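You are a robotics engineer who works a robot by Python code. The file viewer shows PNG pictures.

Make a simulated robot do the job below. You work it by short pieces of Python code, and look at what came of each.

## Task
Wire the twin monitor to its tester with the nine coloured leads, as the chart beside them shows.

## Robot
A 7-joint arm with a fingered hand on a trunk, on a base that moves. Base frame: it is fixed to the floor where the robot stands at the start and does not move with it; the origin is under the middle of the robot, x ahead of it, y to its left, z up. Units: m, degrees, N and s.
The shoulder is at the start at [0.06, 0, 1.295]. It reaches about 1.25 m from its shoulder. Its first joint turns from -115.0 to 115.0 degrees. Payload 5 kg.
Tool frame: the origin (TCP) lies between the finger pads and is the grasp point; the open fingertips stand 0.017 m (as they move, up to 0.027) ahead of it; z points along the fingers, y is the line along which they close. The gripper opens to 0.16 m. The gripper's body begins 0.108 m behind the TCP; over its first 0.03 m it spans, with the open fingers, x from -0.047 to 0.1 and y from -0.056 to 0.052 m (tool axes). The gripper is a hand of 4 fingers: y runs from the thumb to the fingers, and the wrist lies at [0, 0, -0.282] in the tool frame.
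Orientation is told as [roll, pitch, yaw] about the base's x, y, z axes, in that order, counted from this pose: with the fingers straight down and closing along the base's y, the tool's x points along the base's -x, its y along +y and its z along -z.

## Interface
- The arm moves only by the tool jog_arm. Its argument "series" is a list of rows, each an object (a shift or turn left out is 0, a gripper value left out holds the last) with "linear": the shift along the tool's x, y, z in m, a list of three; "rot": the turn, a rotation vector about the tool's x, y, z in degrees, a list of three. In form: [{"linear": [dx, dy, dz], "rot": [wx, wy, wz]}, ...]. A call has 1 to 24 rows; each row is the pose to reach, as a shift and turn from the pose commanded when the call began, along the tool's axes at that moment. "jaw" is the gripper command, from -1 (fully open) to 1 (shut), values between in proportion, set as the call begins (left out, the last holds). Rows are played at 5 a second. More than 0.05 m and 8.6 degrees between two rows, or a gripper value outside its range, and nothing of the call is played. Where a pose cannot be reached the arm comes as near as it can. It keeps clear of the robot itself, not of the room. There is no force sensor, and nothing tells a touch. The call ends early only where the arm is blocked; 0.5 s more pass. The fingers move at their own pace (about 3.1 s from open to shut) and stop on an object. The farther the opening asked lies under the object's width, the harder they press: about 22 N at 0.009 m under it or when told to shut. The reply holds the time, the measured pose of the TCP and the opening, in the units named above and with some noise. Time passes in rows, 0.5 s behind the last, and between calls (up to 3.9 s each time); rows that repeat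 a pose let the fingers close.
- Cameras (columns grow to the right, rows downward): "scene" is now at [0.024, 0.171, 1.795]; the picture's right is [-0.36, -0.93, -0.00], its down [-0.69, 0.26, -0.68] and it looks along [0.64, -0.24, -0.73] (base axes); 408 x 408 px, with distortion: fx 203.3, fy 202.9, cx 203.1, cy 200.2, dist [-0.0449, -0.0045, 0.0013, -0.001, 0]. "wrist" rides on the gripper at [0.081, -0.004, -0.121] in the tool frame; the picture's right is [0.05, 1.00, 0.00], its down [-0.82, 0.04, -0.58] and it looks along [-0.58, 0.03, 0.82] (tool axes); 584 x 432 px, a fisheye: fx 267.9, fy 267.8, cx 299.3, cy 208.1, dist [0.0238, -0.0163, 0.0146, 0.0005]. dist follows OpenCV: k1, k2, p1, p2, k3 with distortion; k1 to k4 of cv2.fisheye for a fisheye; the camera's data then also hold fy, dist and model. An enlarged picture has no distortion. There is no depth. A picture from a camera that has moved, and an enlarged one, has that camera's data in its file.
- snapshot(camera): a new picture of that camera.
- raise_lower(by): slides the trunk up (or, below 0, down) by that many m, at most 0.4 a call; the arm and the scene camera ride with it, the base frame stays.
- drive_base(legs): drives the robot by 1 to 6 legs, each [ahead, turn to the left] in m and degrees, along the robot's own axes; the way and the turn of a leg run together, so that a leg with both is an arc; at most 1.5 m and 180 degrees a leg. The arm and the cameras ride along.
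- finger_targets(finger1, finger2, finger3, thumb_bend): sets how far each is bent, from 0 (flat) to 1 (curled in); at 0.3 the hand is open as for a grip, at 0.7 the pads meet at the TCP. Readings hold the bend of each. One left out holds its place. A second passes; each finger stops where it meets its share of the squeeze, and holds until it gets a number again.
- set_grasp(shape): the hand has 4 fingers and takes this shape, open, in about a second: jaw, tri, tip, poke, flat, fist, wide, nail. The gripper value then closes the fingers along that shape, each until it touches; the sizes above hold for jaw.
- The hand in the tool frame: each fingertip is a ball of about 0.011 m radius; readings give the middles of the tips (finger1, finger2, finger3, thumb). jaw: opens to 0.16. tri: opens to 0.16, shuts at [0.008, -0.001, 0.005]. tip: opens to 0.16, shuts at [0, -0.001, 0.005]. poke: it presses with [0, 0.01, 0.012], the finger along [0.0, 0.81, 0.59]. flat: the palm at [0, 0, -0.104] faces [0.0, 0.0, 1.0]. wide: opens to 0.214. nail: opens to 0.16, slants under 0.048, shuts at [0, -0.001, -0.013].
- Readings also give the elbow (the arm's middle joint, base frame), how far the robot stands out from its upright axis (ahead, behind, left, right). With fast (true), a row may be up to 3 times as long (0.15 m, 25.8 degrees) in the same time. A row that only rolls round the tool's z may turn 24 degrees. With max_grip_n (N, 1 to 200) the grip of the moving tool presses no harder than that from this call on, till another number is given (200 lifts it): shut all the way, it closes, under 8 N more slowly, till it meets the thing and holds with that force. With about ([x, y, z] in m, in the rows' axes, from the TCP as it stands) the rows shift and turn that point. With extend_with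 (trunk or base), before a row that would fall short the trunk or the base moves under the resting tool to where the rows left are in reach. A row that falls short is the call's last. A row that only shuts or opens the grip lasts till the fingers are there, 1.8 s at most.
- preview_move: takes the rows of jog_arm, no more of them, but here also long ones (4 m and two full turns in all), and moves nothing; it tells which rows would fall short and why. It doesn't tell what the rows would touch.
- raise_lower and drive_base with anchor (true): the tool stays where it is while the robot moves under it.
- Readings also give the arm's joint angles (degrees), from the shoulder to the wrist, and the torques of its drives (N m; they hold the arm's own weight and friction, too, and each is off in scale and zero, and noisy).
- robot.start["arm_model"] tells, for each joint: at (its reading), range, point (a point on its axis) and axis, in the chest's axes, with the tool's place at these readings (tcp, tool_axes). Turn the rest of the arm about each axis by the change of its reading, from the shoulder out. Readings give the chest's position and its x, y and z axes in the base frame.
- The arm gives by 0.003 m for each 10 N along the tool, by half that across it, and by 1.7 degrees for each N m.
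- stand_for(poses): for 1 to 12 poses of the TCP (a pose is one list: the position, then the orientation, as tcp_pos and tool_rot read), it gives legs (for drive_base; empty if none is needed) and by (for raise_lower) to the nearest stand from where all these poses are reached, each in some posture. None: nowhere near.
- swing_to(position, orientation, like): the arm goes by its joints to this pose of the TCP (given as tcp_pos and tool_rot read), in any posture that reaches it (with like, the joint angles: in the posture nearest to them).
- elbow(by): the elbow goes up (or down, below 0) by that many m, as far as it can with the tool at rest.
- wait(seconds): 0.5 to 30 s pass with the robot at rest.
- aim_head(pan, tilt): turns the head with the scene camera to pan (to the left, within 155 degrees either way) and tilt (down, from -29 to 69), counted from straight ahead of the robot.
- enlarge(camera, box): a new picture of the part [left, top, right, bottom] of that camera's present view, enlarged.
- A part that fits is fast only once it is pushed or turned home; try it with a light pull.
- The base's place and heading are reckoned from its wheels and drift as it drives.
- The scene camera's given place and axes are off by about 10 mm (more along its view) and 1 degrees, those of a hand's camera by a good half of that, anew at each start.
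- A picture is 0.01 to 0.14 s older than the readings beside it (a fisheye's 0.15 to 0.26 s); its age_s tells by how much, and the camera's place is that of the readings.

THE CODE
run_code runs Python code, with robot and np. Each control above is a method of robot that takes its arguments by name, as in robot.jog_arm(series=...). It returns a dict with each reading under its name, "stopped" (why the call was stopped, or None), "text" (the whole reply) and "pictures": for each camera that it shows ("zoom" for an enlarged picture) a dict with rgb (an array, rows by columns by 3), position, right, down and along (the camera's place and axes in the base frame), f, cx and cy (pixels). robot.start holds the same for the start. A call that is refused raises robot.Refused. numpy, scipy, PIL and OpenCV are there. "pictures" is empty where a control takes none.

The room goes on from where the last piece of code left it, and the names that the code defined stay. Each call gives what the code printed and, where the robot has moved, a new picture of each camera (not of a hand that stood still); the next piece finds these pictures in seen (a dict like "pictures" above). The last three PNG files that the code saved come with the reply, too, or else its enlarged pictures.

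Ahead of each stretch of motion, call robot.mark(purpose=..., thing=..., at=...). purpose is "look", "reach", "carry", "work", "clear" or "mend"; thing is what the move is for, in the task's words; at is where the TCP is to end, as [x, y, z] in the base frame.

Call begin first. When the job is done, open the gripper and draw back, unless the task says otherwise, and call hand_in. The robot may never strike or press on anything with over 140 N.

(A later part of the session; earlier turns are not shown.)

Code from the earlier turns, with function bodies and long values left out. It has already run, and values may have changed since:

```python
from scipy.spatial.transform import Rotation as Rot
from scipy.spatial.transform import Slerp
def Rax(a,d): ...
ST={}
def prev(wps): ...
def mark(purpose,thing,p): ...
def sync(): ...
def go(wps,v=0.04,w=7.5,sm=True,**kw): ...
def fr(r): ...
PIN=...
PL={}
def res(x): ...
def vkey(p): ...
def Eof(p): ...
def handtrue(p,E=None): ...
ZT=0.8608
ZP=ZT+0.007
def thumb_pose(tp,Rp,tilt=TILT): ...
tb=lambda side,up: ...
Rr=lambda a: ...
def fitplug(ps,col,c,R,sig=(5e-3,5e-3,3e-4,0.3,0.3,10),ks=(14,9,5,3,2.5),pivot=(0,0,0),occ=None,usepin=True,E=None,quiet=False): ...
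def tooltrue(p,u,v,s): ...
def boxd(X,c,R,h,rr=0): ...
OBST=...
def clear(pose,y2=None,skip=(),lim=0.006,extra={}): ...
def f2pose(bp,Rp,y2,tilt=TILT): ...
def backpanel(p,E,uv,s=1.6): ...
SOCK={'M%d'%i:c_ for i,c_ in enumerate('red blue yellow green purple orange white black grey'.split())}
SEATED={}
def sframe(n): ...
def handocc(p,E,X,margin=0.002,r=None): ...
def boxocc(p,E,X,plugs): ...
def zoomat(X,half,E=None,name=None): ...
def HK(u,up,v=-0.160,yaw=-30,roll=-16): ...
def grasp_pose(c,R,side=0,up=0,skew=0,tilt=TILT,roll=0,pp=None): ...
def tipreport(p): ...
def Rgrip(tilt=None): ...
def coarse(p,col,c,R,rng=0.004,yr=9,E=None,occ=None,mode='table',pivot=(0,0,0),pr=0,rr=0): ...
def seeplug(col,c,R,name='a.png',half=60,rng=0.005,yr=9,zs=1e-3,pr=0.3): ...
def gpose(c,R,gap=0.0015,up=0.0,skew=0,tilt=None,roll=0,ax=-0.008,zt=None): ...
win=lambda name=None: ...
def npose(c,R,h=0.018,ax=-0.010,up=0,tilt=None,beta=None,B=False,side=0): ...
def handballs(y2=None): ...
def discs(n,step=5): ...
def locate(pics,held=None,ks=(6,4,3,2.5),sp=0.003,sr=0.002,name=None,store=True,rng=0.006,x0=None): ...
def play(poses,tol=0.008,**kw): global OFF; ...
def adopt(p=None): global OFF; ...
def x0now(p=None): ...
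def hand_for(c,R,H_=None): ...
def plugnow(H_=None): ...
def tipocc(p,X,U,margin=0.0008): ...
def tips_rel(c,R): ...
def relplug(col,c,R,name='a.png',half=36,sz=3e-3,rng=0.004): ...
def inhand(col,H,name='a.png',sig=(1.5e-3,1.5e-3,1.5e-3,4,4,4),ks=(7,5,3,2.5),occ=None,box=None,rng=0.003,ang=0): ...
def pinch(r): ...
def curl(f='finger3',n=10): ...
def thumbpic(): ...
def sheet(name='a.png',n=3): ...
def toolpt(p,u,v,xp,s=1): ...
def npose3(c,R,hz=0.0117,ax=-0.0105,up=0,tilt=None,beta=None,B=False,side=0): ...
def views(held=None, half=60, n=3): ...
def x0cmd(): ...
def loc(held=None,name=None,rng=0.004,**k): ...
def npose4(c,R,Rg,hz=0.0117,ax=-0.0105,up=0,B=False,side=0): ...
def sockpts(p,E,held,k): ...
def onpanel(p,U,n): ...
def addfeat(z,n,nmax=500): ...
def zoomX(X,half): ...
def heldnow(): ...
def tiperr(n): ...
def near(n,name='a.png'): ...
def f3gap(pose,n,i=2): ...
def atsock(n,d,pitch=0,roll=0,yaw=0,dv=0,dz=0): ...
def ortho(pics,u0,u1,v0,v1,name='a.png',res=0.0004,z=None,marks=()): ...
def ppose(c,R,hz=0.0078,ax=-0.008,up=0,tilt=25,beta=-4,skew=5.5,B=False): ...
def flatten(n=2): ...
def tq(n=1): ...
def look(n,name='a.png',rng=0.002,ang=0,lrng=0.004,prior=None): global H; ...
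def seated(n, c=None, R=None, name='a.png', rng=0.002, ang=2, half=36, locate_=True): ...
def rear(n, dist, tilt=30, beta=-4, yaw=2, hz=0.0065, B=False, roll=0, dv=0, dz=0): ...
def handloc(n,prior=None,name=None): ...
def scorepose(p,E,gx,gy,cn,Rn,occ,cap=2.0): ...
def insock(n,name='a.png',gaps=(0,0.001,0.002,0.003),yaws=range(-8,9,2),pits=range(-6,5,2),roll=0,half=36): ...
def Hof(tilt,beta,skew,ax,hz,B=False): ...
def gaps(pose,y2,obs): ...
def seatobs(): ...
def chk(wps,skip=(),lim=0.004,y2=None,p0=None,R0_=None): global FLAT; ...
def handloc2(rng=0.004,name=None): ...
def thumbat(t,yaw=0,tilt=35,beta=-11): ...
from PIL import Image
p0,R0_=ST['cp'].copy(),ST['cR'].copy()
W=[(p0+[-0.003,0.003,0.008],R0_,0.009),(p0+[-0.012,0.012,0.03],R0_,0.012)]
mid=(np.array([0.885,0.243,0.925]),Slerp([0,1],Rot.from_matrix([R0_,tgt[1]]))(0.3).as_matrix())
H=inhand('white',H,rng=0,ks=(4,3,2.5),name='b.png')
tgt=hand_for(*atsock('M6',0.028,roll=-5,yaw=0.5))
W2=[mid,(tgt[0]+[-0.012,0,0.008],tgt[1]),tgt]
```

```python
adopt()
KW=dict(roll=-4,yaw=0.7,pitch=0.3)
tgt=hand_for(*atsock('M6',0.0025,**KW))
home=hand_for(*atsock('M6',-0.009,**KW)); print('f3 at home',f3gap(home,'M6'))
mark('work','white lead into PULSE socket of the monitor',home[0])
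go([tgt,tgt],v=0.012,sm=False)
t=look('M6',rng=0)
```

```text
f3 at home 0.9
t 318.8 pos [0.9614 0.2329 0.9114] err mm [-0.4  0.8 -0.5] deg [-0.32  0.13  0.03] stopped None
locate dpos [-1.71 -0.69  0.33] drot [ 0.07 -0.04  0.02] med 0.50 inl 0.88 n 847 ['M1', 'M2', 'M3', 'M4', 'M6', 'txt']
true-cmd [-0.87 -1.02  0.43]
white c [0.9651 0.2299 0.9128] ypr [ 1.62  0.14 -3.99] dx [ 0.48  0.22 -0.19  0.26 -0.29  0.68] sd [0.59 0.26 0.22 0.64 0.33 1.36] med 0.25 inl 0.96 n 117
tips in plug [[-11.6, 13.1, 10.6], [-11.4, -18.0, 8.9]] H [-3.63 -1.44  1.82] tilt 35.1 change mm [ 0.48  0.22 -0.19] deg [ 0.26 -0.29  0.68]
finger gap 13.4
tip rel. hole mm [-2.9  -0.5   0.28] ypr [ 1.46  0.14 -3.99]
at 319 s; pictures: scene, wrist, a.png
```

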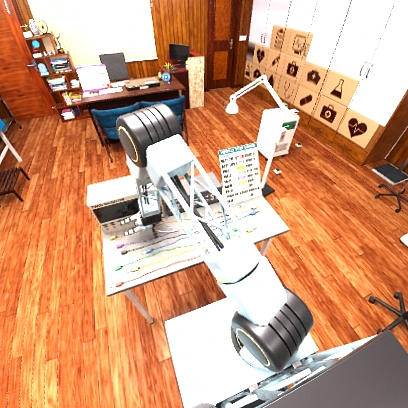

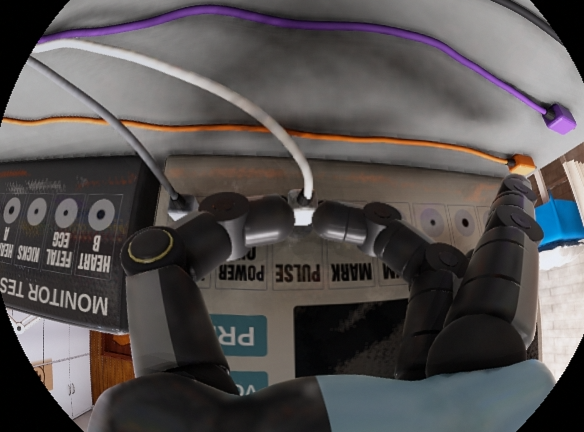

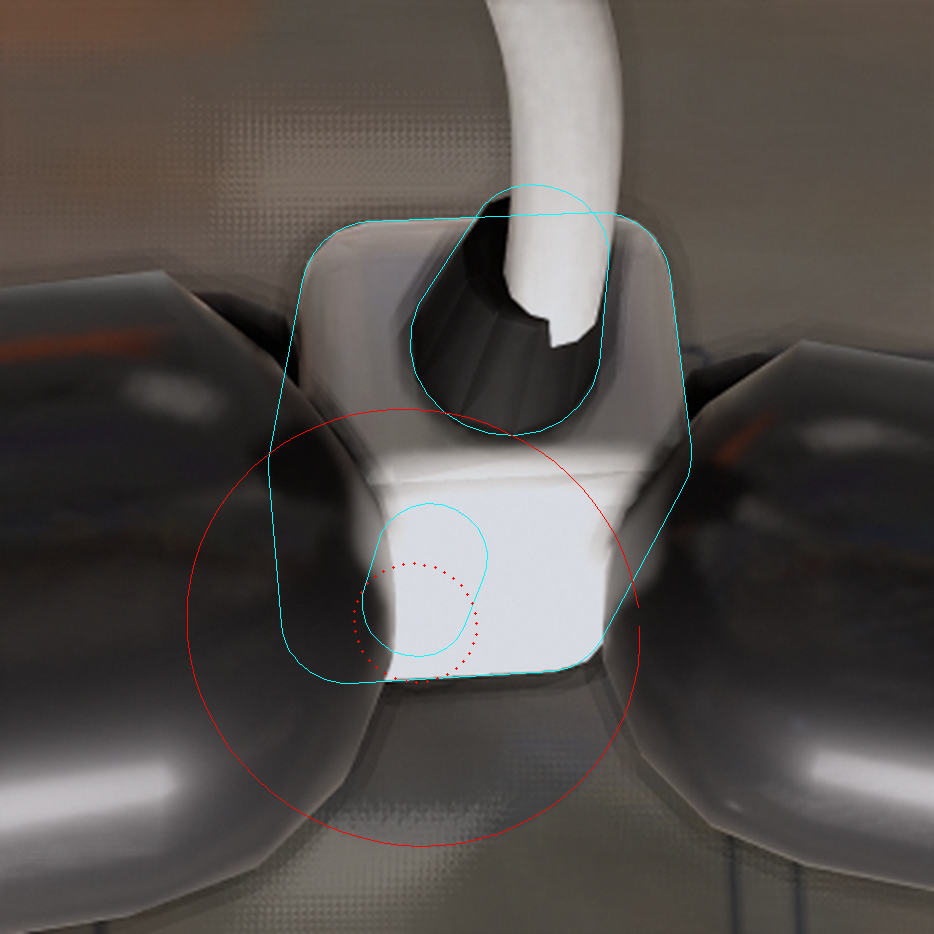

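```python
def force(q0):
    d=tq()-q0; print('dtorque',d.round(2),'F ~ %.1f / %.1f N'%(-d[3]/0.66,-d[5]/0.26)); return -d[3]/0.66
def push(n,t,over=0.005,v=0.004,extra=(0,0)):
    s,Rs=sframe(n); L=PIN[SOCK[n]][0]; p0=ST['cp'].copy(); R_=ST['cR'].copy()
    p1=p0+Rs@np.array([0.001,-t[1]+extra[0],-t[2]+extra[1]]); p2=p1+Rs[:,0]*(-t[0]-0.001+L+over)
    ST['q0']=tq(); ST['home']=p2-Rs[:,0]*over
    go([(p1,R_),(p2,R_,v),(p2,R_)],sm=False,tol=0.014); force(ST['q0'])
push('M6',t,over=0.005,extra=(0.0002,0))
t=look('M6',rng=0.002,prior=ST['home']-[0.001,0,0])
```

```text
t 320.0 pos [0.9736 0.2319 0.9112] err mm [-5.1 -0.9 -0.4] deg [-0.31  0.33  0.03] stopped None
dtorque [ 1.24 -3.19 -0.39 -9.18 -0.34 -2.55 -0.06] F ~ 13.9 / 9.8 N
locate dpos [-1.36  1.79  0.77] drot [ 0.1  -0.06 -0.08] med 0.48 inl 0.85 n 765 ['M2', 'M3', 'M4', 'M6', 'txt']
true-cmd [-5.13 -0.44  1.04]
white c [0.9774 0.2311 0.9114] ypr [ 0.53 -2.87 -5.01] dx [ 0.36 -0.04  0.1  -1.09 -3.11 -1.24] sd [0.44 0.09 0.17 0.58 0.33 0.62] med 0.29 inl 0.96 n 129
tips in plug [[-10.9, 12.6, 13.2], [-10.2, -18.5, 10.8]] H [-2.37 -1.64  3.05] tilt 31.9 change mm [-0.31 -0.01 -1.75] deg [-1.09 -3.11 -1.24]
finger gap 0.4
tip rel. hole mm [9.4  0.21 0.07] ypr [ 0.36 -2.87 -5.01]
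at 320 s; pictures: scene, wrist, a.png
```

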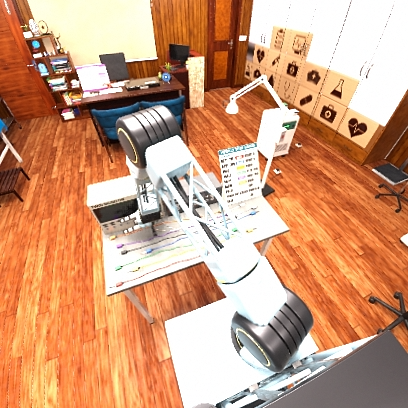

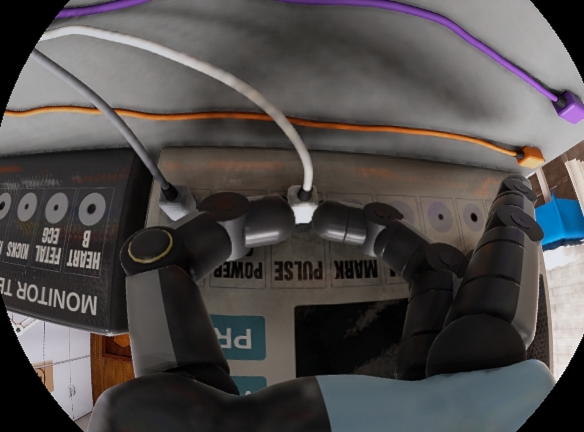

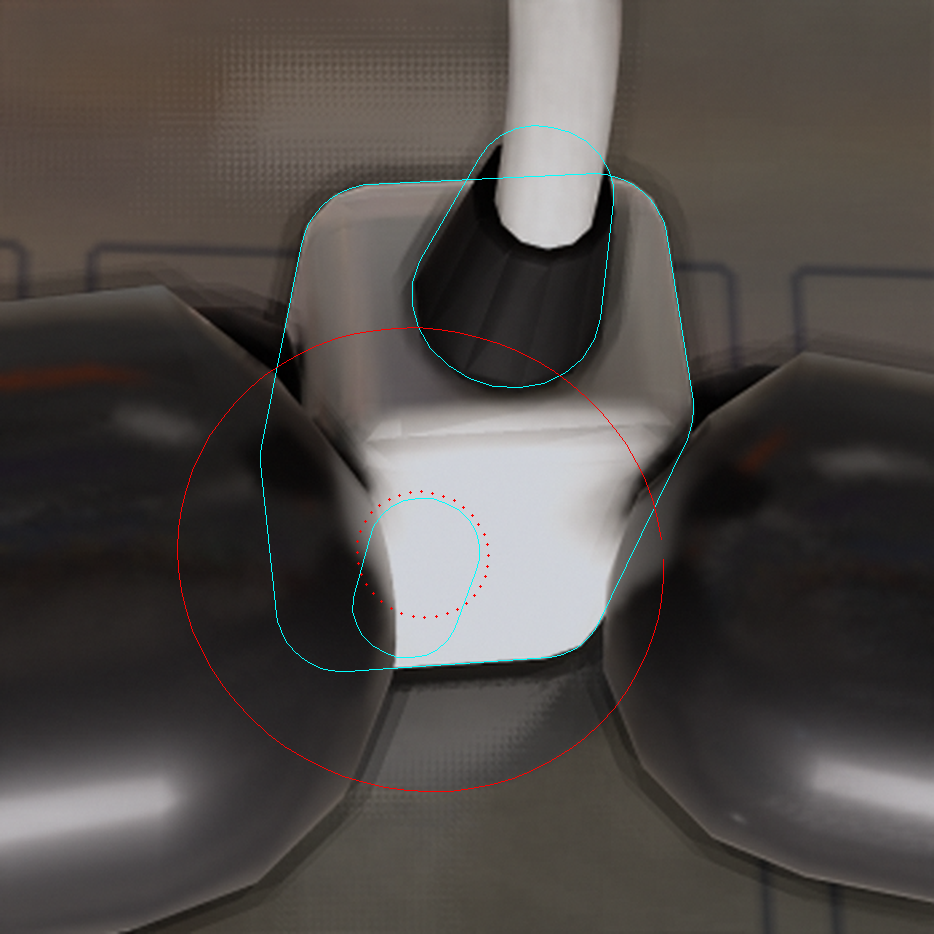

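```python
c1,R1=insock('M6',name='b.png',gaps=(0,0.001),yaws=range(-2,3,2),pits=range(-4,1,2),roll=-5)
mark('work','white lead, light pull at the monitor',ST['home']-[0.002,0,0])
pp=ST['home']+[-0.0025,0,0.0003]
go([(pp,ST['cR'],0.004),(pp,ST['cR'])],sm=False); force(ST['q0'])
t=look('M6',rng=0.002,prior=ST['home']-[0.001,0,0])
```

```text
white c [0.9774 0.2311 0.9113] ypr [ 0.31 -2.93 -5.18] dx [ 0.43  0.1  -0.16 -0.18 -0.94  0.06] sd [0.41 0.2  0.11 0.59 0.33 0.51] med 0.23 inl 0.96 n 129
M6 front face gap -0.44 lat 0.08 -0.38 ypr [ 0.1 -2.9 -5.2]
t 320.7 pos [0.9732 0.2328 0.9121] err mm [ 2.  -0.   0.3] deg [-0.35 -0.02 -0.07] stopped None
dtorque [-0.64  1.02  1.58 -0.5  -0.07  0.66 -0.08] F ~ 0.8 / -2.5 N
locate dpos [-0.99  0.67  0.17] drot [ 0.17 -0.05 -0.01] med 0.50 inl 0.84 n 698 ['M2', 'M3', 'M4', 'M6', 'txt']
true-cmd [ 2.26 -0.49  1.05]
white c [0.9775 0.231  0.9114] ypr [ 0.41 -2.68 -5.13] dx [ 0.24 -0.03 -0.22 -0.14  0.53 -0.04] sd [0.42 0.09 0.19 0.59 0.32 0.59] med 0.24 inl 0.97 n 128
tips in plug [[-11.2, 12.5, 13.4], [-10.4, -18.5, 11.0]] H [-2.39 -1.65  3.39] tilt 32.4 change mm [ 0.2   0.04 -0.28] deg [-0.14  0.53 -0.04]
finger gap 0.6
tip rel. hole mm [9.52 0.11 0.05] ypr [ 0.24 -2.68 -5.13]
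at 321 s; pictures: scene, wrist, b.png, a.png
```

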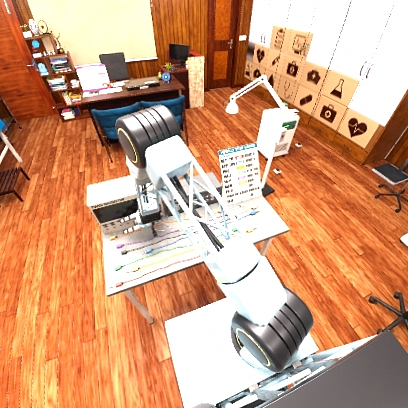

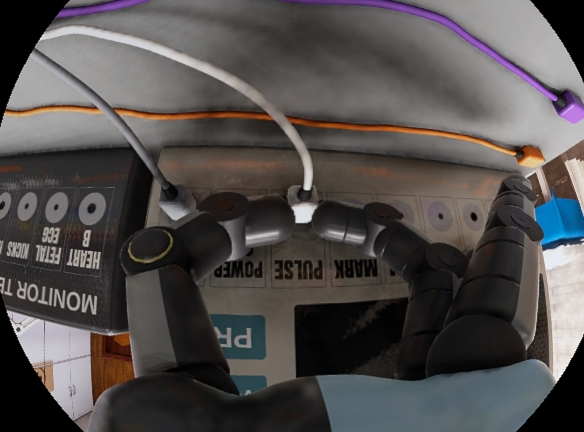

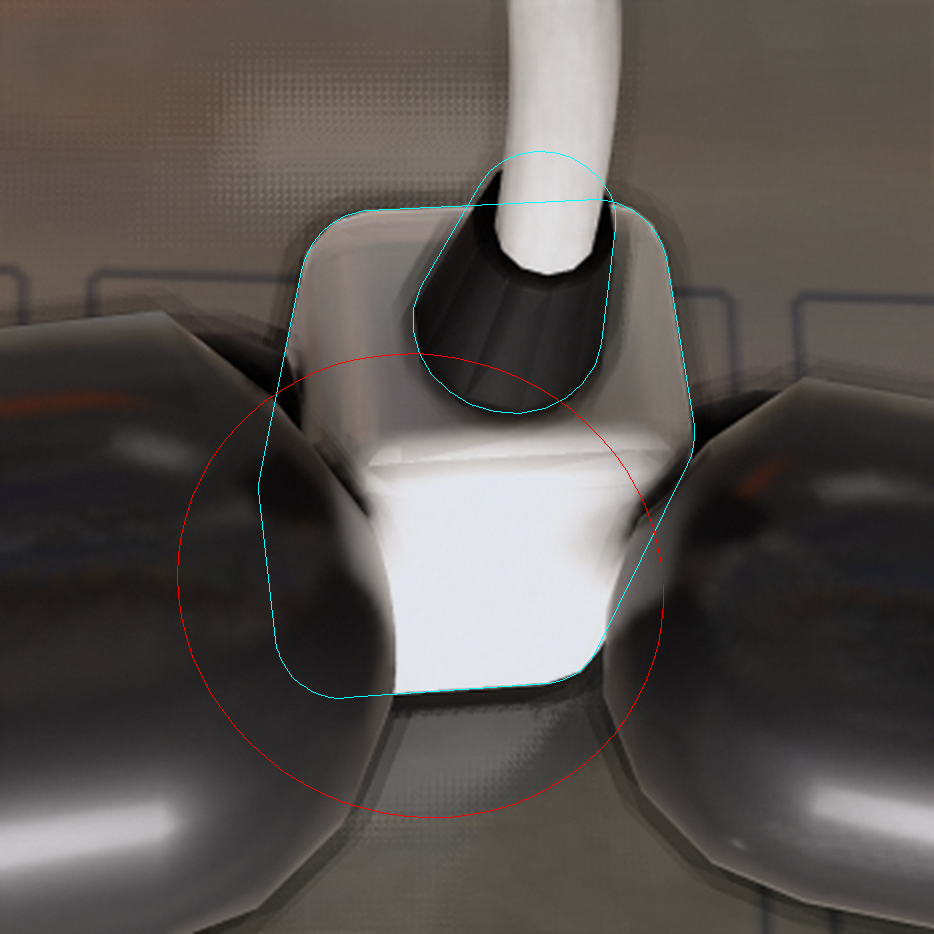

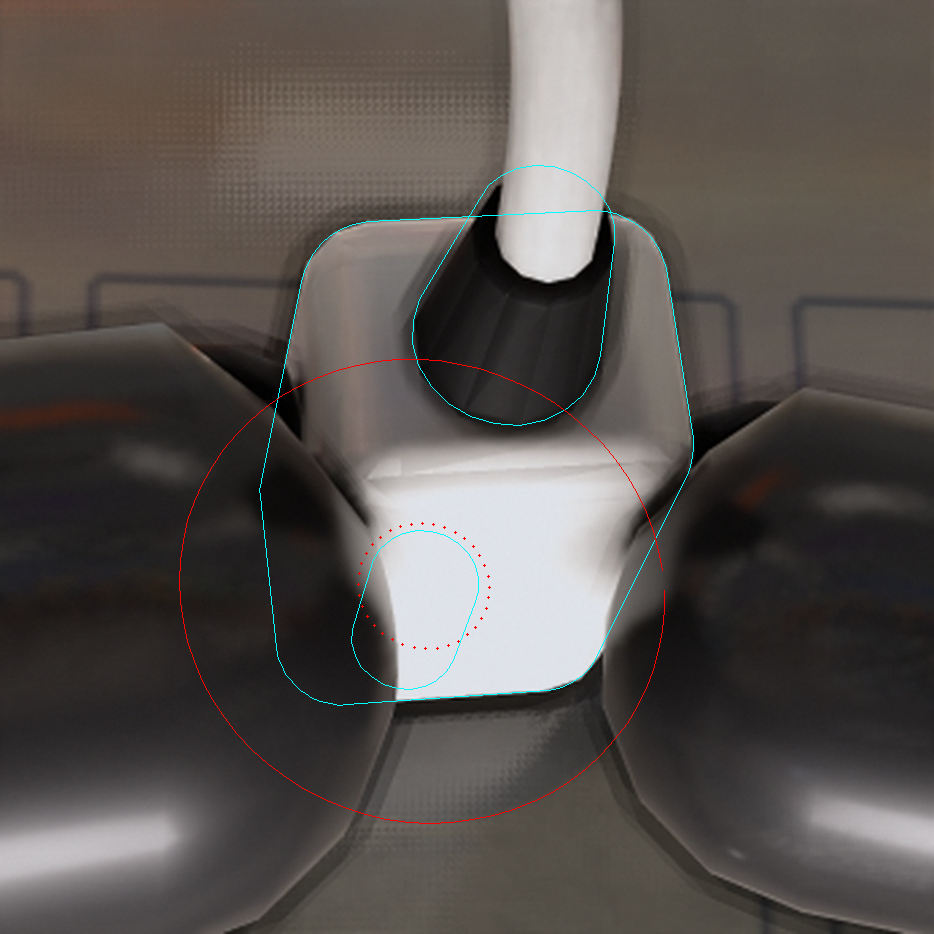

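```python
c1,R1=insock('M6',name=None,gaps=(0,0.001),yaws=range(-2,3,2),pits=range(-4,1,2),roll=-5)
SEATED['M6']=(c1-[0.0004,0,0],R1)
Hw=H
FLAT=True
ob={k:v for k,v in seatobs().items()}
for roll in (-2,-5,-8,-11,-14):
    for d in (-0.009,-0.005):
        print(roll,d,gaps(hand_for(*atsock('M7',d,roll=roll,pitch=-1.5,yaw=0.5),H_=Hw),0.0134,ob))
FLAT=None
for k in ('hull','HULL','LINK','TIPTH','FT'): print(k,globals().get(k))
```

```text
white c [0.9774 0.231  0.9115] ypr [ 0.38 -2.63 -5.16] dx [ 0.41  0.08 -0.15 -0.15 -0.64  0.16] sd [0.41 0.2  0.11 0.57 0.32 0.51] med 0.21 inl 0.97 n 130
M6 front face gap -0.42 lat 0.05 -0.34 ypr [ 0.2 -2.6 -5.2]
-2 -0.009 M8 th.0  -4.2 | M8tail th.0   0.1 | M6 f2.0   4.0 | M6tail f2.0   8.6
-2 -0.005 M8 th.0  -2.8 | M8tail th.0  -0.2 | M6 f2.0   5.5 | M6tail f2.0   8.7
-5 -0.009 M8 th.0  -2.6 | M8tail th.0   1.9 | M6 f2.0   2.5 | M6tail f2.0   6.8
-5 -0.005 M8 th.0  -1.4 | M8tail th.0   1.6 | M6 f2.0   4.1 | M6tail f2.0   7.0
-8 -0.009 M8 th.0  -1.0 | M8tail th.0   3.7 | M6 f2.0   0.9 | M6tail f2.0   5.1
-8 -0.005 M8 th.0   0.1 | M8tail th.0   3.4 | M6 f2.0   2.7 | M6tail f2.0   5.2
-11 -0.009 M8 th.0   0.6 | M8tail th.0   5.4 | M6 f2.0  -0.6 | M6tail f2.0   3.3
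-11 -0.005 M8 th.0   1.6 | M8tail th.0   5.2 | M6 f2.0   1.3 | M6tail f2.0   3.5
-14 -0.009 M8 th.0   2.1 | M8tail th.0   7.1 | M6 f2.0  -2.1 | M6tail f2.0   1.5
-14 -0.005 M8 th.0   3.1 | M8tail th.0   6.9 | M6 f2.0   0.0 | M6tail f2.0   1.7
hull <function hull at 0x7fb281b93380>
HULL None
LINK None
TIPTH [ 0.    -0.026 -0.014]
FT {'f1': (0.1252, -0.0142), 'f3': (0.1241, -0.0153)}
at 321 s; pictures: 862_zoom.png
```

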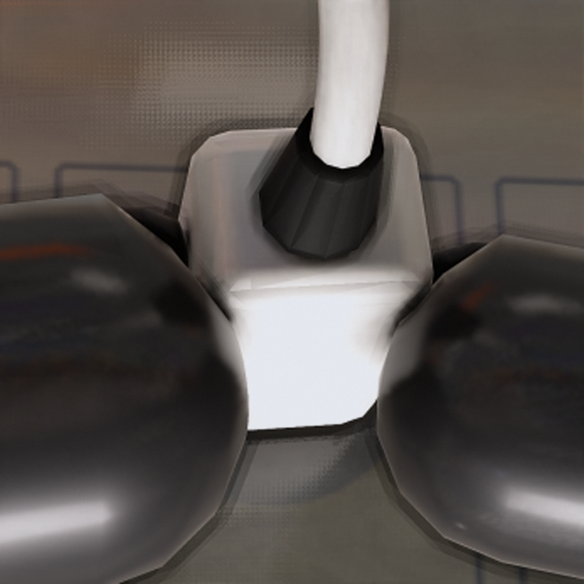

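```python
FLAT=True
for tilt,ax,hz in ((35,-0.011,0.012),(42,-0.011,0.012),(42,-0.0125,0.012),(48,-0.0125,0.012),(42,-0.0125,0.0095),(48,-0.0125,0.0095)):
    Hh=Hof(tilt,-8,0,ax,hz)
    for roll in (-8,-11,-14):
        hp=hand_for(*atsock('M7',-0.009,roll=roll,yaw=0),H_=Hh)
        print(tilt,ax,hz,roll,gaps(hp,0.015,{k:ob[k] for k in ('M8','M6')}|{'mon':OBST['monitor']}))
cb,Rb=PL['blackL'][:2]
for tilt,beta in ((37,-8),(42,-8),(42,-10),(48,-10),(48,-12)):
    g=ppose(cb,Rb,hz=0.0095,ax=-0.012,tilt=tilt,beta=beta,skew=0)
    print(tilt,beta,clear(g,0.023,skip=('blackL',),lim=0.008,extra=seatobs()))
    N,P=handballs(0.023); X=g[0]+P[:,:3]@g[1].T; hh=X[:,2]-P[:,3]-ZT
    print('   ',{k:round(min(h for n_,h in zip(N,hh) if n_.startswith(k))*1000,1) for k in ('th','f1','f2','f3','cam','palm')})
FLAT=None
```

```text
35 -0.011 0.012 -8 M8 th.0   0.2 | M6 f2.0  -0.7 | mon f3.0   1.5
35 -0.011 0.012 -11 M8 th.0   1.7 | M6 f2.0  -2.1 | mon f3.0   1.5
35 -0.011 0.012 -14 M8 th.0   3.3 | M6 f2.0  -3.6 | mon f3.0   1.5
42 -0.011 0.012 -8 M8 th.0  -0.1 | M6 f2.0  -0.9 | mon f3.0   5.7
42 -0.011 0.012 -11 M8 th.0   1.5 | M6 f2.0  -2.3 | mon f3.0   5.7
42 -0.011 0.012 -14 M8 th.0   3.1 | M6 f2.0  -3.7 | mon f3.0   5.7
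42 -0.0125 0.012 -8 M8 th.0   0.2 | M6 f2.0  -0.2 | mon f3.0   7.2
42 -0.0125 0.012 -11 M8 th.0   1.8 | M6 f2.0  -1.6 | mon f3.0   7.2
42 -0.0125 0.012 -14 M8 th.0   3.3 | M6 f2.0  -2.9 | mon f3.0   7.2
48 -0.0125 0.012 -8 M8 th.0   0.0 | M6 f2.0  -0.4 | mon f3.0  10.9
48 -0.0125 0.012 -11 M8 th.0   1.6 | M6 f2.0  -1.7 | mon f3.0  10.9
48 -0.0125 0.012 -14 M8 th.0   3.1 | M6 f2.0  -2.9 | mon f3.0  10.9
42 -0.0125 0.0095 -8 M8 th.0  -2.1 | M6 f2.0  -2.0 | mon f3.0   7.2
42 -0.0125 0.0095 -11 M8 th.0  -0.6 | M6 f2.0  -3.2 | mon f3.0   7.2
42 -0.0125 0.0095 -14 M8 th.0   0.9 | M6 f2.0  -4.3 | mon f3.0   7.2
48 -0.0125 0.0095 -8 M8 th.0  -2.3 | M6 f2.0  -2.0 | mon f3.0  10.9
48 -0.0125 0.0095 -11 M8 th.0  -0.8 | M6 f2.0  -3.2 | mon f3.0  10.9
48 -0.0125 0.0095 -14 M8 th.0   0.7 | M6 f2.0  -4.2 | mon f3.0  10.9
37 -8 ['table-th.0 2.2', 'purpleL-th.0 2.7', 'yellowL-f1.0 -8.8']
    {'th': np.float64(2.2), 'f1': np.float64(2.8), 'f2': np.float64(6.9), 'f3': np.float64(39.7), 'cam': np.float64(31.9), 'palm': np.float64(56.6)}
42 -8 ['table-f1.0 -0.3', 'purpleL-th.0 2.8', 'yellowL-f1.0 -11.4']
    {'th': np.float64(2.3), 'f1': np.float64(-0.3), 'f2': np.float64(6.8), 'f3': np.float64(40.6), 'cam': np.float64(19.9), 'palm': np.float64(48.7)}
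42 -10 ['table-th.0 1.6', 'purpleL-th.0 1.6', 'yellowL-f1.0 -9.2']
    {'th': np.float64(1.6), 'f1': np.float64(3.0), 'f2': np.float64(7.4), 'f3': np.float64(43.8), 'cam': np.float64(19.0), 'palm': np.float64(47.1)}
48 -10 ['table-f1.0 -1.0', 'purpleL-th.0 1.7', 'yellowL-f1.0 -12.4']
    {'th': np.float64(1.8), 'f1': np.float64(-1.0), 'f2': np.float64(7.2), 'f3': np.float64(44.2), 'cam': np.float64(4.7), 'palm': np.float64(37.3)}
48 -12 ['table-th.0 1.3', 'purpleL-th.0 0.4', 'yellowL-f1.0 -10.0']
    {'th': np.float64(1.3), 'f1': np.float64(1.9), 'f2': np.float64(7.8), 'f3': np.float64(47.0), 'cam': np.float64(3.8), 'palm': np.float64(35.8)}
at 321 s; pictures: none, as the robot has not moved
```

```python
hp,hR=handtrue(ST['pic'])
pn=ST['cp']+[0.002,0,0]
gb=ppose(cb,Rb,hz=0.0095,ax=-0.012,tilt=32,beta=-10,skew=0,up=0.035)
W=[(pn+[-0.012,0,0.016],ST['cR'],0.012),(np.array([0.915,0.27,0.955]),Slerp([0,1],Rot.from_matrix([ST['cR'],gb[1]]))(0.2).as_matrix()),gb]
chk(W,skip=('M6','M6tail'),lim=0.006,y2=0.023)
chk(W,lim=0.006,y2=0.023)
print(prev(W)[:300])
```

```text
near: {} of 38
near: {} of 38
every row is in reach
fingertips at the last pose, as now bent (base frame): [[0.765, 0.219, 0.918], [0.879, 0.239, 0.914], [0.773, 0.269, 0.95], [0.911, 0.235, 0.911]]
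at 321 s; pictures: scene, wrist
```

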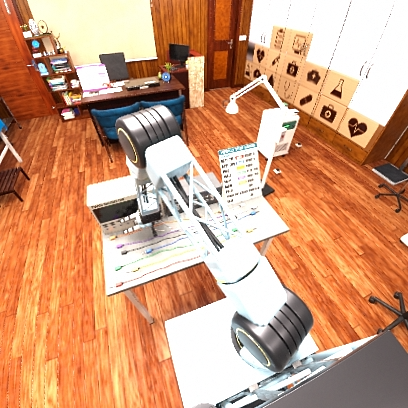

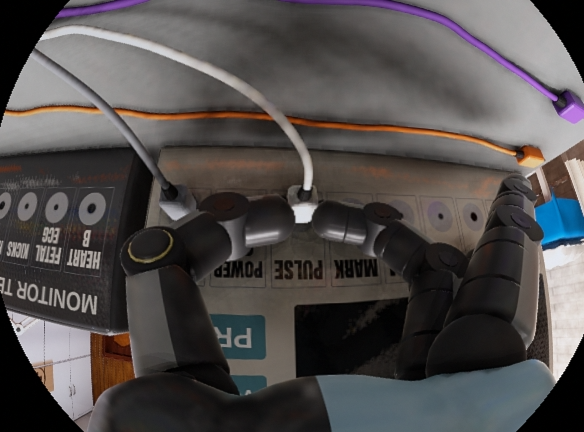

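```python
mark('clear','white lead, monitor end',W[0][0])
go([(pn,ST['cR']),(pn,ST['cR']),(pn,ST['cR'])],sm=False,jaw=0.675); fr(ST['r'])
handloc('M6')
c1,R1=insock('M6',gaps=(0,0.001),yaws=range(-2,3,2),pits=range(-4,1,2),roll=-5)
```

```text
t 321.8 pos [0.9729 0.2339 0.9125] err mm [-0.3  1.1  0.7] deg [-0.16 -0.01  0.18] stopped None
t 321.8 [0.0, 0.7, 0.0, 0.54] [[29.8, 127.0, -15.8], [-0.5, 20.8, -12.0], [-29.9, 126.5, -16.3], [0.3, -24.4, -13.5]] 0.0195
locate dpos [-1.17  0.47 -0.29] drot [-0.02 -0.05 -0.1 ] med 0.49 inl 0.83 n 845 ['M2', 'M3', 'M4', 'M6', 'txt']
true-cmd [-0.15  0.06  0.92]
tips in plug: f2 [-11.9  21.6  11.5] th [-10.  -23.6   9.9] mid [-11.   -1.   10.7] f1 [-46.9 126.    2.5]
white c [0.9769 0.231  0.9116] ypr [ 0.7  -2.47 -4.94] dx [-0.09  0.13 -0.01  0.08 -0.52  0.49] sd [0.33 0.08 0.08 0.4  0.26 0.18] med 0.56 inl 0.85 n 295
M6 front face gap 0.08 lat 0.09 -0.22 ypr [ 0.5 -2.5 -4.9]
at 322 s; pictures: scene, wrist, a.png
```

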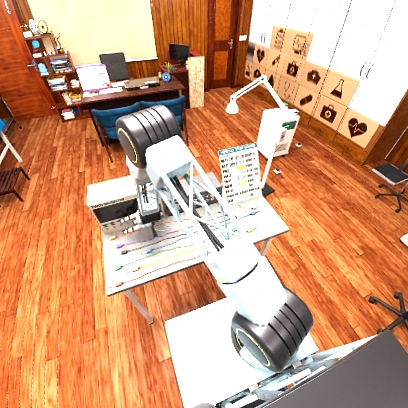

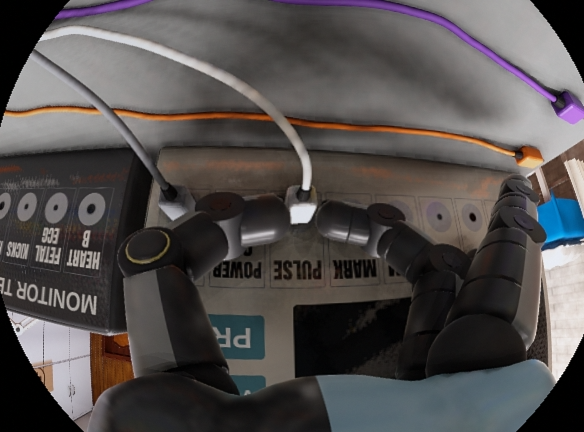

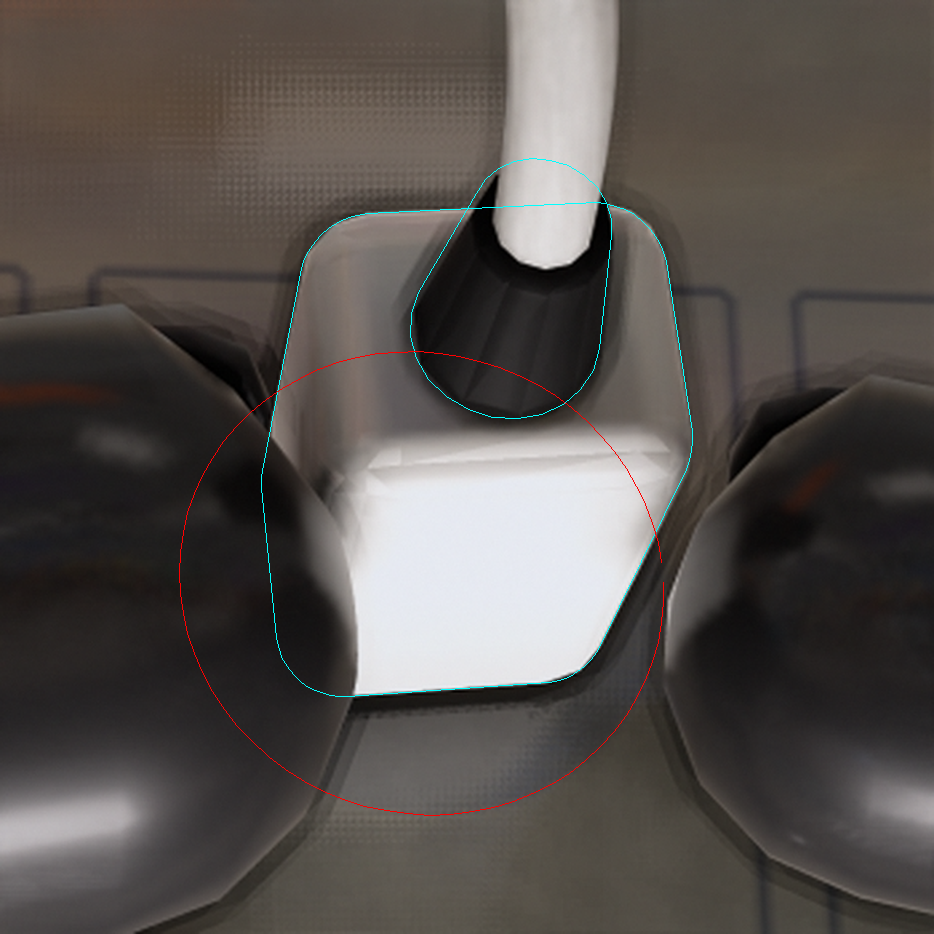

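```python
SEATED['M6']=(c1,R1); adopt()
mark('reach','black lead, monitor end',gb[0]-[0,0,0.035])
go(W+[gb],v=0.04)
handloc2()
cb,Rb=seeplug('black',cb,Rb)
ortho([ST['pic']],0.66,1.0,0.2,0.49,'o.png',z=ZP)
Image.fromarray(ST['pic']['rgb']).resize((1168,864),Image.LANCZOS).save('w.png')
```

```text
t 325.5 pos [0.8413 0.3815 0.9004] err mm [ 0.9 -2.9 -1.6] deg [-0.07 -0.16  0.12] stopped None
locate dpos [0.16 1.91 1.  ] drot [ 0.13 -0.   -0.04] med 0.52 inl 0.79 n 328 ['M0', 'M1', 'M2', 'M3']
true-cmd [ 2.26 -1.03 -0.09]
black c [0.8426 0.3883 0.8667] ypr [90.55  0.07 -0.03] dx [ 2.01  0.42 -1.11 -0.03  0.07  0.55] sd [0.57 0.13 0.34 0.28 0.28 0.28] med 0.25 inl 0.87 n 175
at 326 s; pictures: scene, wrist, a.png, o.png, w.png
```

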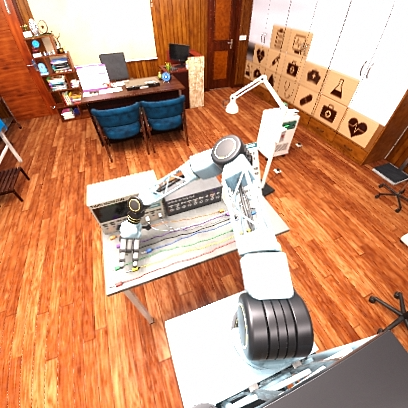

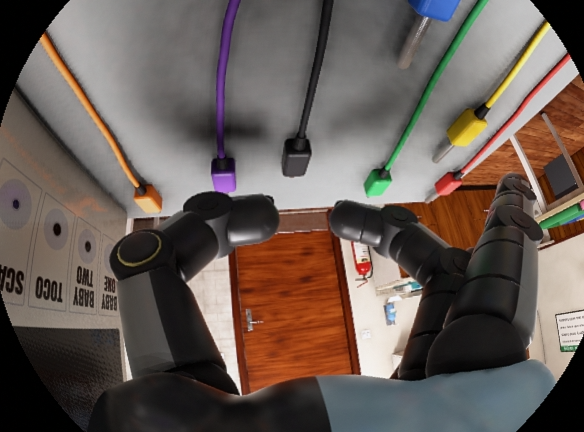

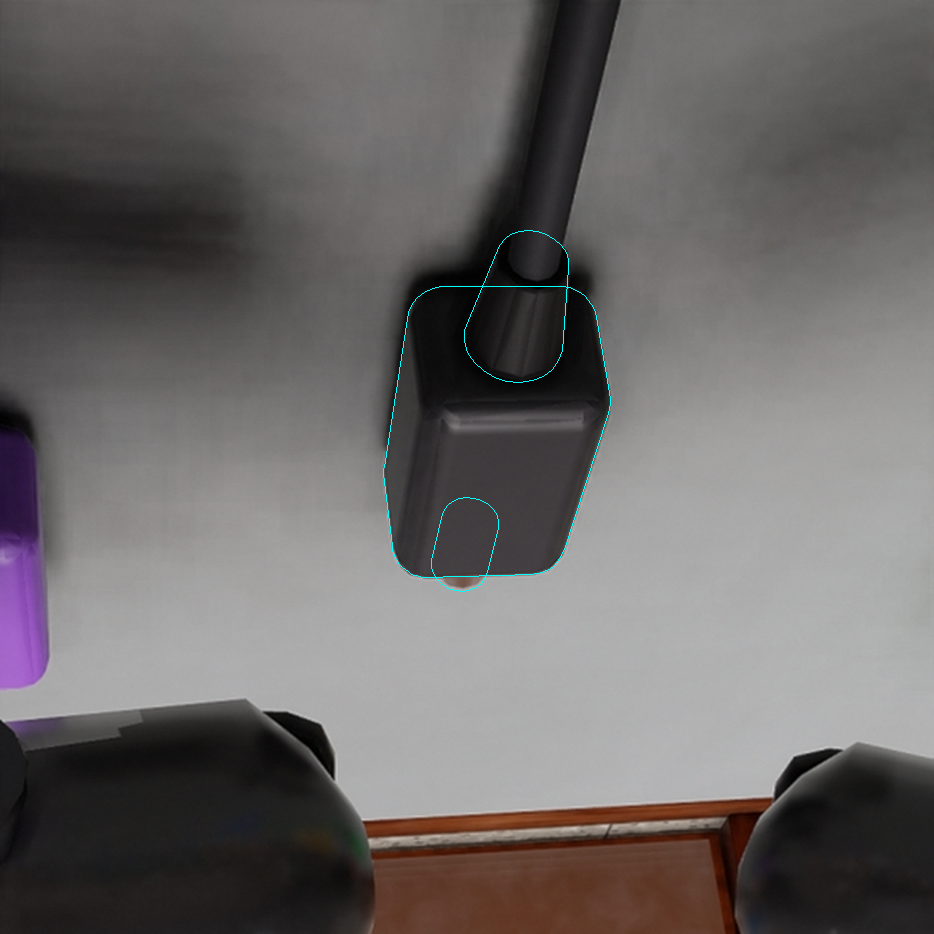

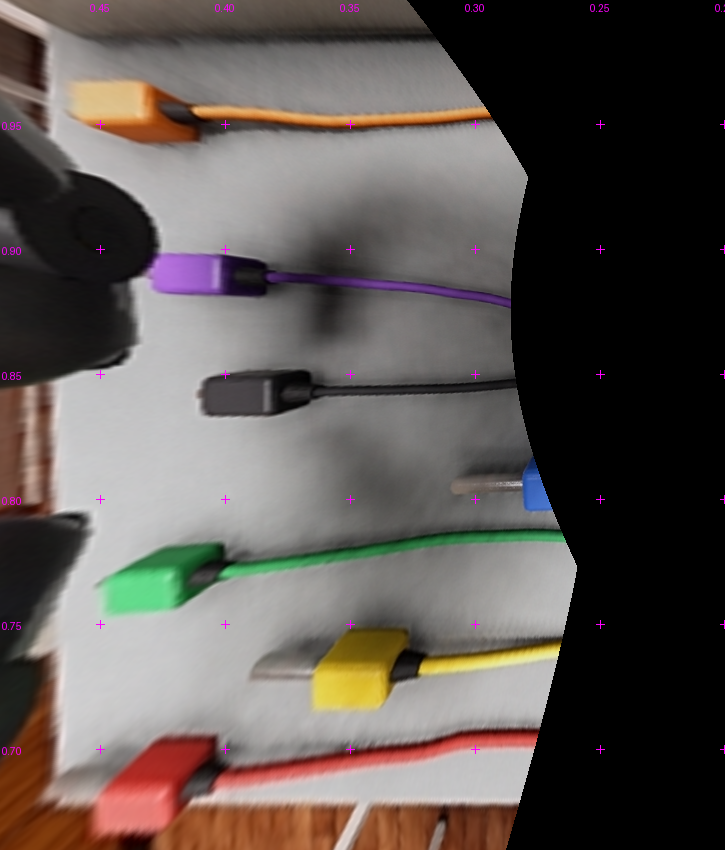

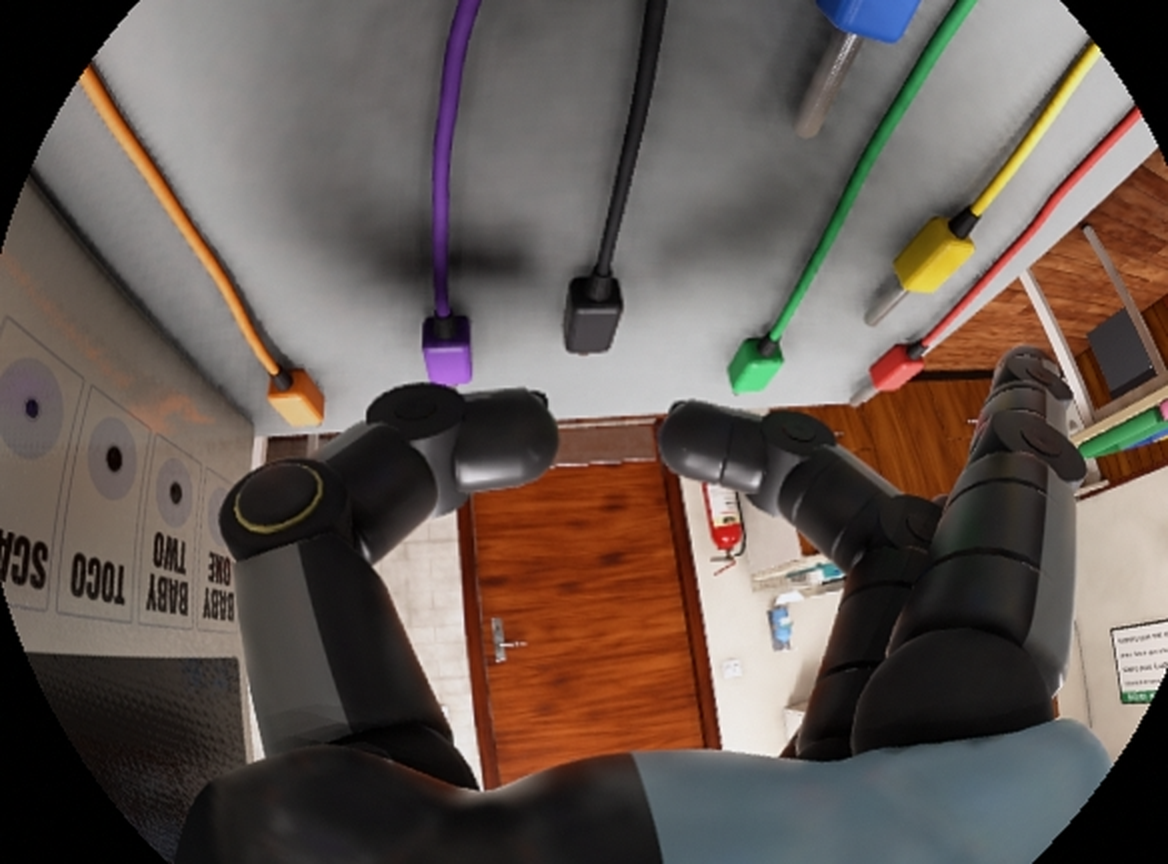

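```python
PL['blackL']=(np.array([cb[0],cb[1],ZP]),Rb)
for col,c0 in (('purple',(0.8905,0.403)),('yellow',(0.732,0.350)),('green',(0.769,0.424)),('orange',(0.957,0.439)),('red',(0.686,0.431))):
    c_,R_=seeplug(col,np.array([*c0,ZP]),PL[col+'L'][1],name=col+'.png',half=45)
    PL[col+'L']=(np.array([c_[0],c_[1],ZP]),R_)
FLAT=True
for tilt,beta,sk in ((30,-10,0),(30,-11,0),(30,-12,0),(33,-12,0),(33,-12,4),(33,-12,-5),(33,-11,-8),(36,-13,0)):
    g=ppose(*PL['blackL'],hz=0.0105,ax=-0.0115,tilt=tilt,beta=beta,skew=sk)
    print(tilt,beta,sk,clear(g,0.023,skip=('blackL',),lim=0.008,extra=seatobs()))
FLAT=None
```

```text
purple c [0.8898 0.408  0.8664] ypr [88.47 -0.13 -0.13] dx [ 2.29 -0.21 -1.45 -0.13 -0.13  1.47] sd [0.48 0.04 0.27 0.26 0.27 0.18] med 0.44 inl 0.80 n 210
yellow c [0.732  0.346  0.8669] ypr [90.56  0.17  0.03] dx [ 0.69  1.35 -0.87  0.03  0.17  0.56] sd [0.22 0.31 0.2  0.28 0.25 0.45] med 0.19 inl 0.85 n 299
green c [0.7676 0.4252 0.8668] ypr [95.32 -0.01 -0.02] dx [ 1.53  0.59 -1.02 -0.02 -0.01 -0.68] sd [0.55 0.26 0.27 0.28 0.24 0.34] med 0.18 inl 0.94 n 174
orange c [0.9548 0.4355 0.8674] ypr [90.84  0.02 -0.03] dx [-0.37 -0.01 -0.43 -0.03  0.02  0.84] sd [0.59 0.25 0.28 0.28 0.25 0.35] med 0.22 inl 0.94 n 163
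red c [0.6848 0.4281 0.867 ] ypr [92.31  0.1  -0.03] dx [ 1.64  1.4  -0.84 -0.03  0.1  -0.69] sd [0.76 0.69 0.36 0.29 0.26 0.67] med 0.46 inl 0.86 n 200
30 -10 0 ['table-th.0 2.4', 'purpleL-th.0 6.4', 'yellowL-f1.0 0.4']
30 -11 0 ['table-th.0 2.0', 'purpleL-th.0 5.9', 'yellowL-f1.0 1.8']
30 -12 0 ['table-th.0 1.6', 'purpleL-th.0 5.4', 'yellowL-f1.0 3.2']
33 -12 0 ['table-th.0 1.7', 'purpleL-th.0 5.4', 'yellowL-f1.0 1.3']
33 -12 4 ['table-th.0 1.7', 'purpleL-th.0 2.9', 'yellowL-f1.0 2.3']
33 -12 -5 ['table-th.0 1.7', 'yellowL-f1.0 2.9']
33 -11 -8 ['table-th.0 2.1', 'yellowL-f1.0 2.3']
36 -13 0 ['table-th.0 1.5', 'purpleL-th.0 4.8', 'yellowL-f1.0 0.8']
at 326 s; pictures: green.png, orange.png, red.png
```

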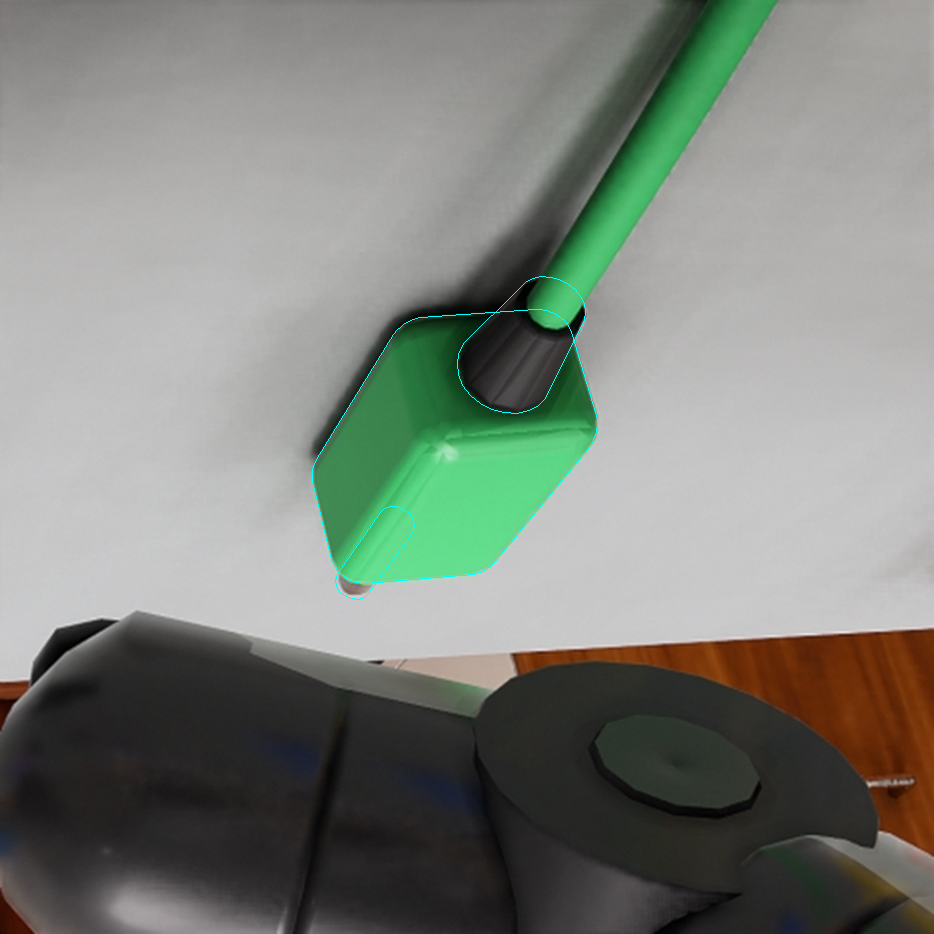

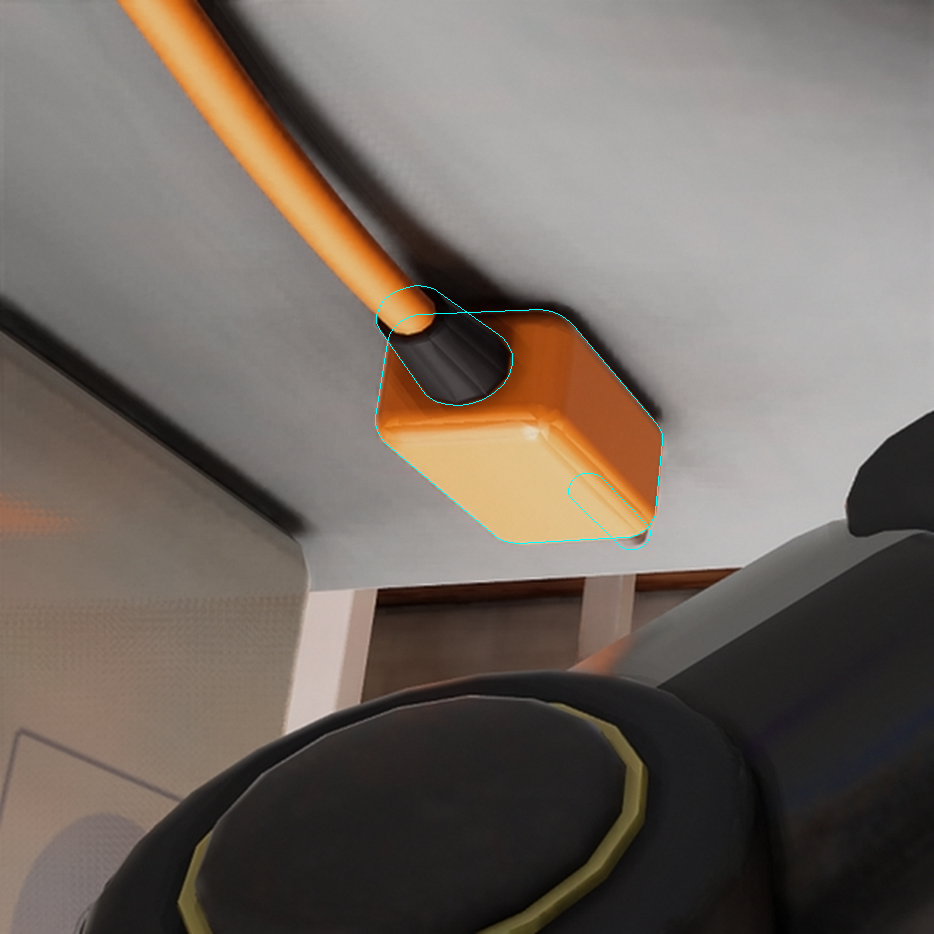

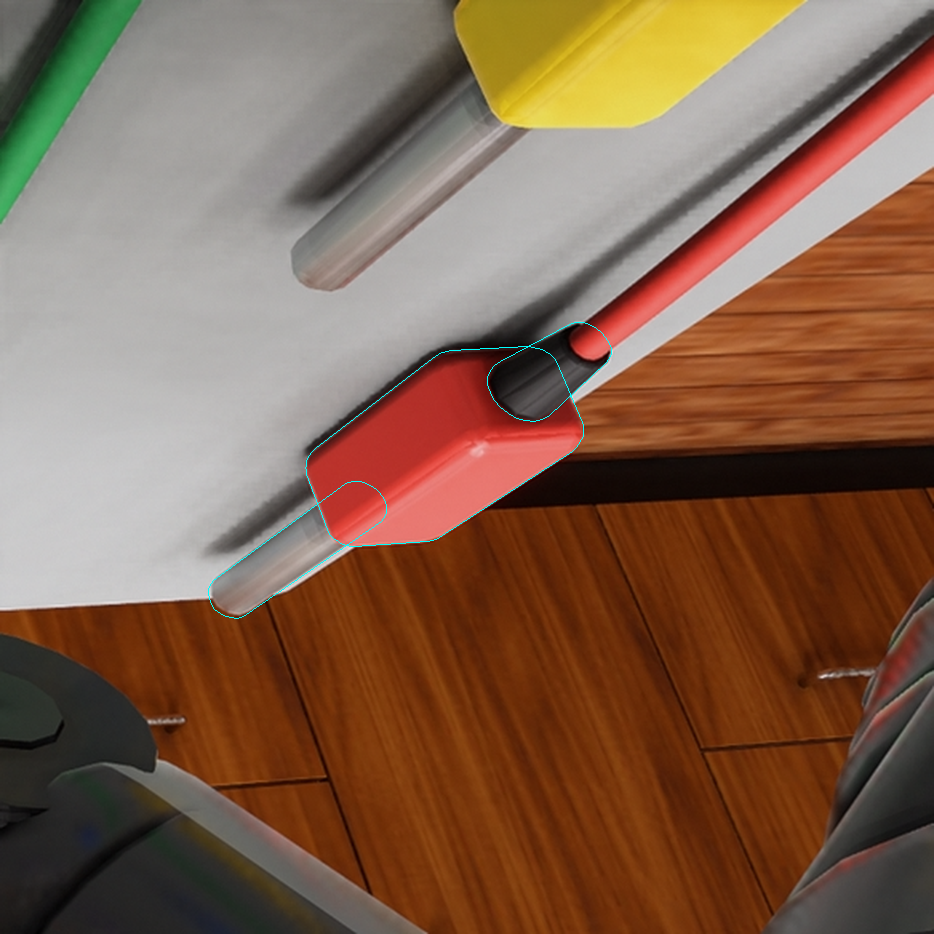

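```python
adopt()
GK=dict(hz=0.0105,ax=-0.0115,tilt=32,beta=-11,skew=0)
g=ppose(cb,Rb,**GK); HELD='black'
go([(g[0]+[0,0,0.012],g[1],0.025),(g[0],g[1],0.012),g],sm=False)
sync()
c2,R2=relplug('black',cb,Rb); q=tips_rel(c2,R2); print('vs cmd',((handtrue(ST['pic'])[0]-ST['cp'])*1000).round(1))
Image.fromarray(ST['pic']['rgb']).resize((1168,864),Image.LANCZOS).save('w.png')
```

```text
t 326.5 pos [0.8419 0.3834 0.8691] err mm [2.6 0.2 2.2] deg [-0.36 -0.4  -0.34] stopped None
black c [0.8434 0.387  0.8678] ypr [90.56  0.67 -0.08] dx [-1.49 -0.41  0.71 -0.05  0.6   0.01] sd [0.23 0.05 0.1  0.26 0.21 0.12] med 0.22 inl 0.96 n 294
tips in plug: f2 [-13.8  23.5  12.9] th [-10.5 -25.3   8.2] mid [-12.2  -0.9  10.5] f1 [-51.  120.9  15.5]
vs cmd [ 2.3 -1.9  0.9]
at 327 s; pictures: scene, wrist, a.png, w.png
```

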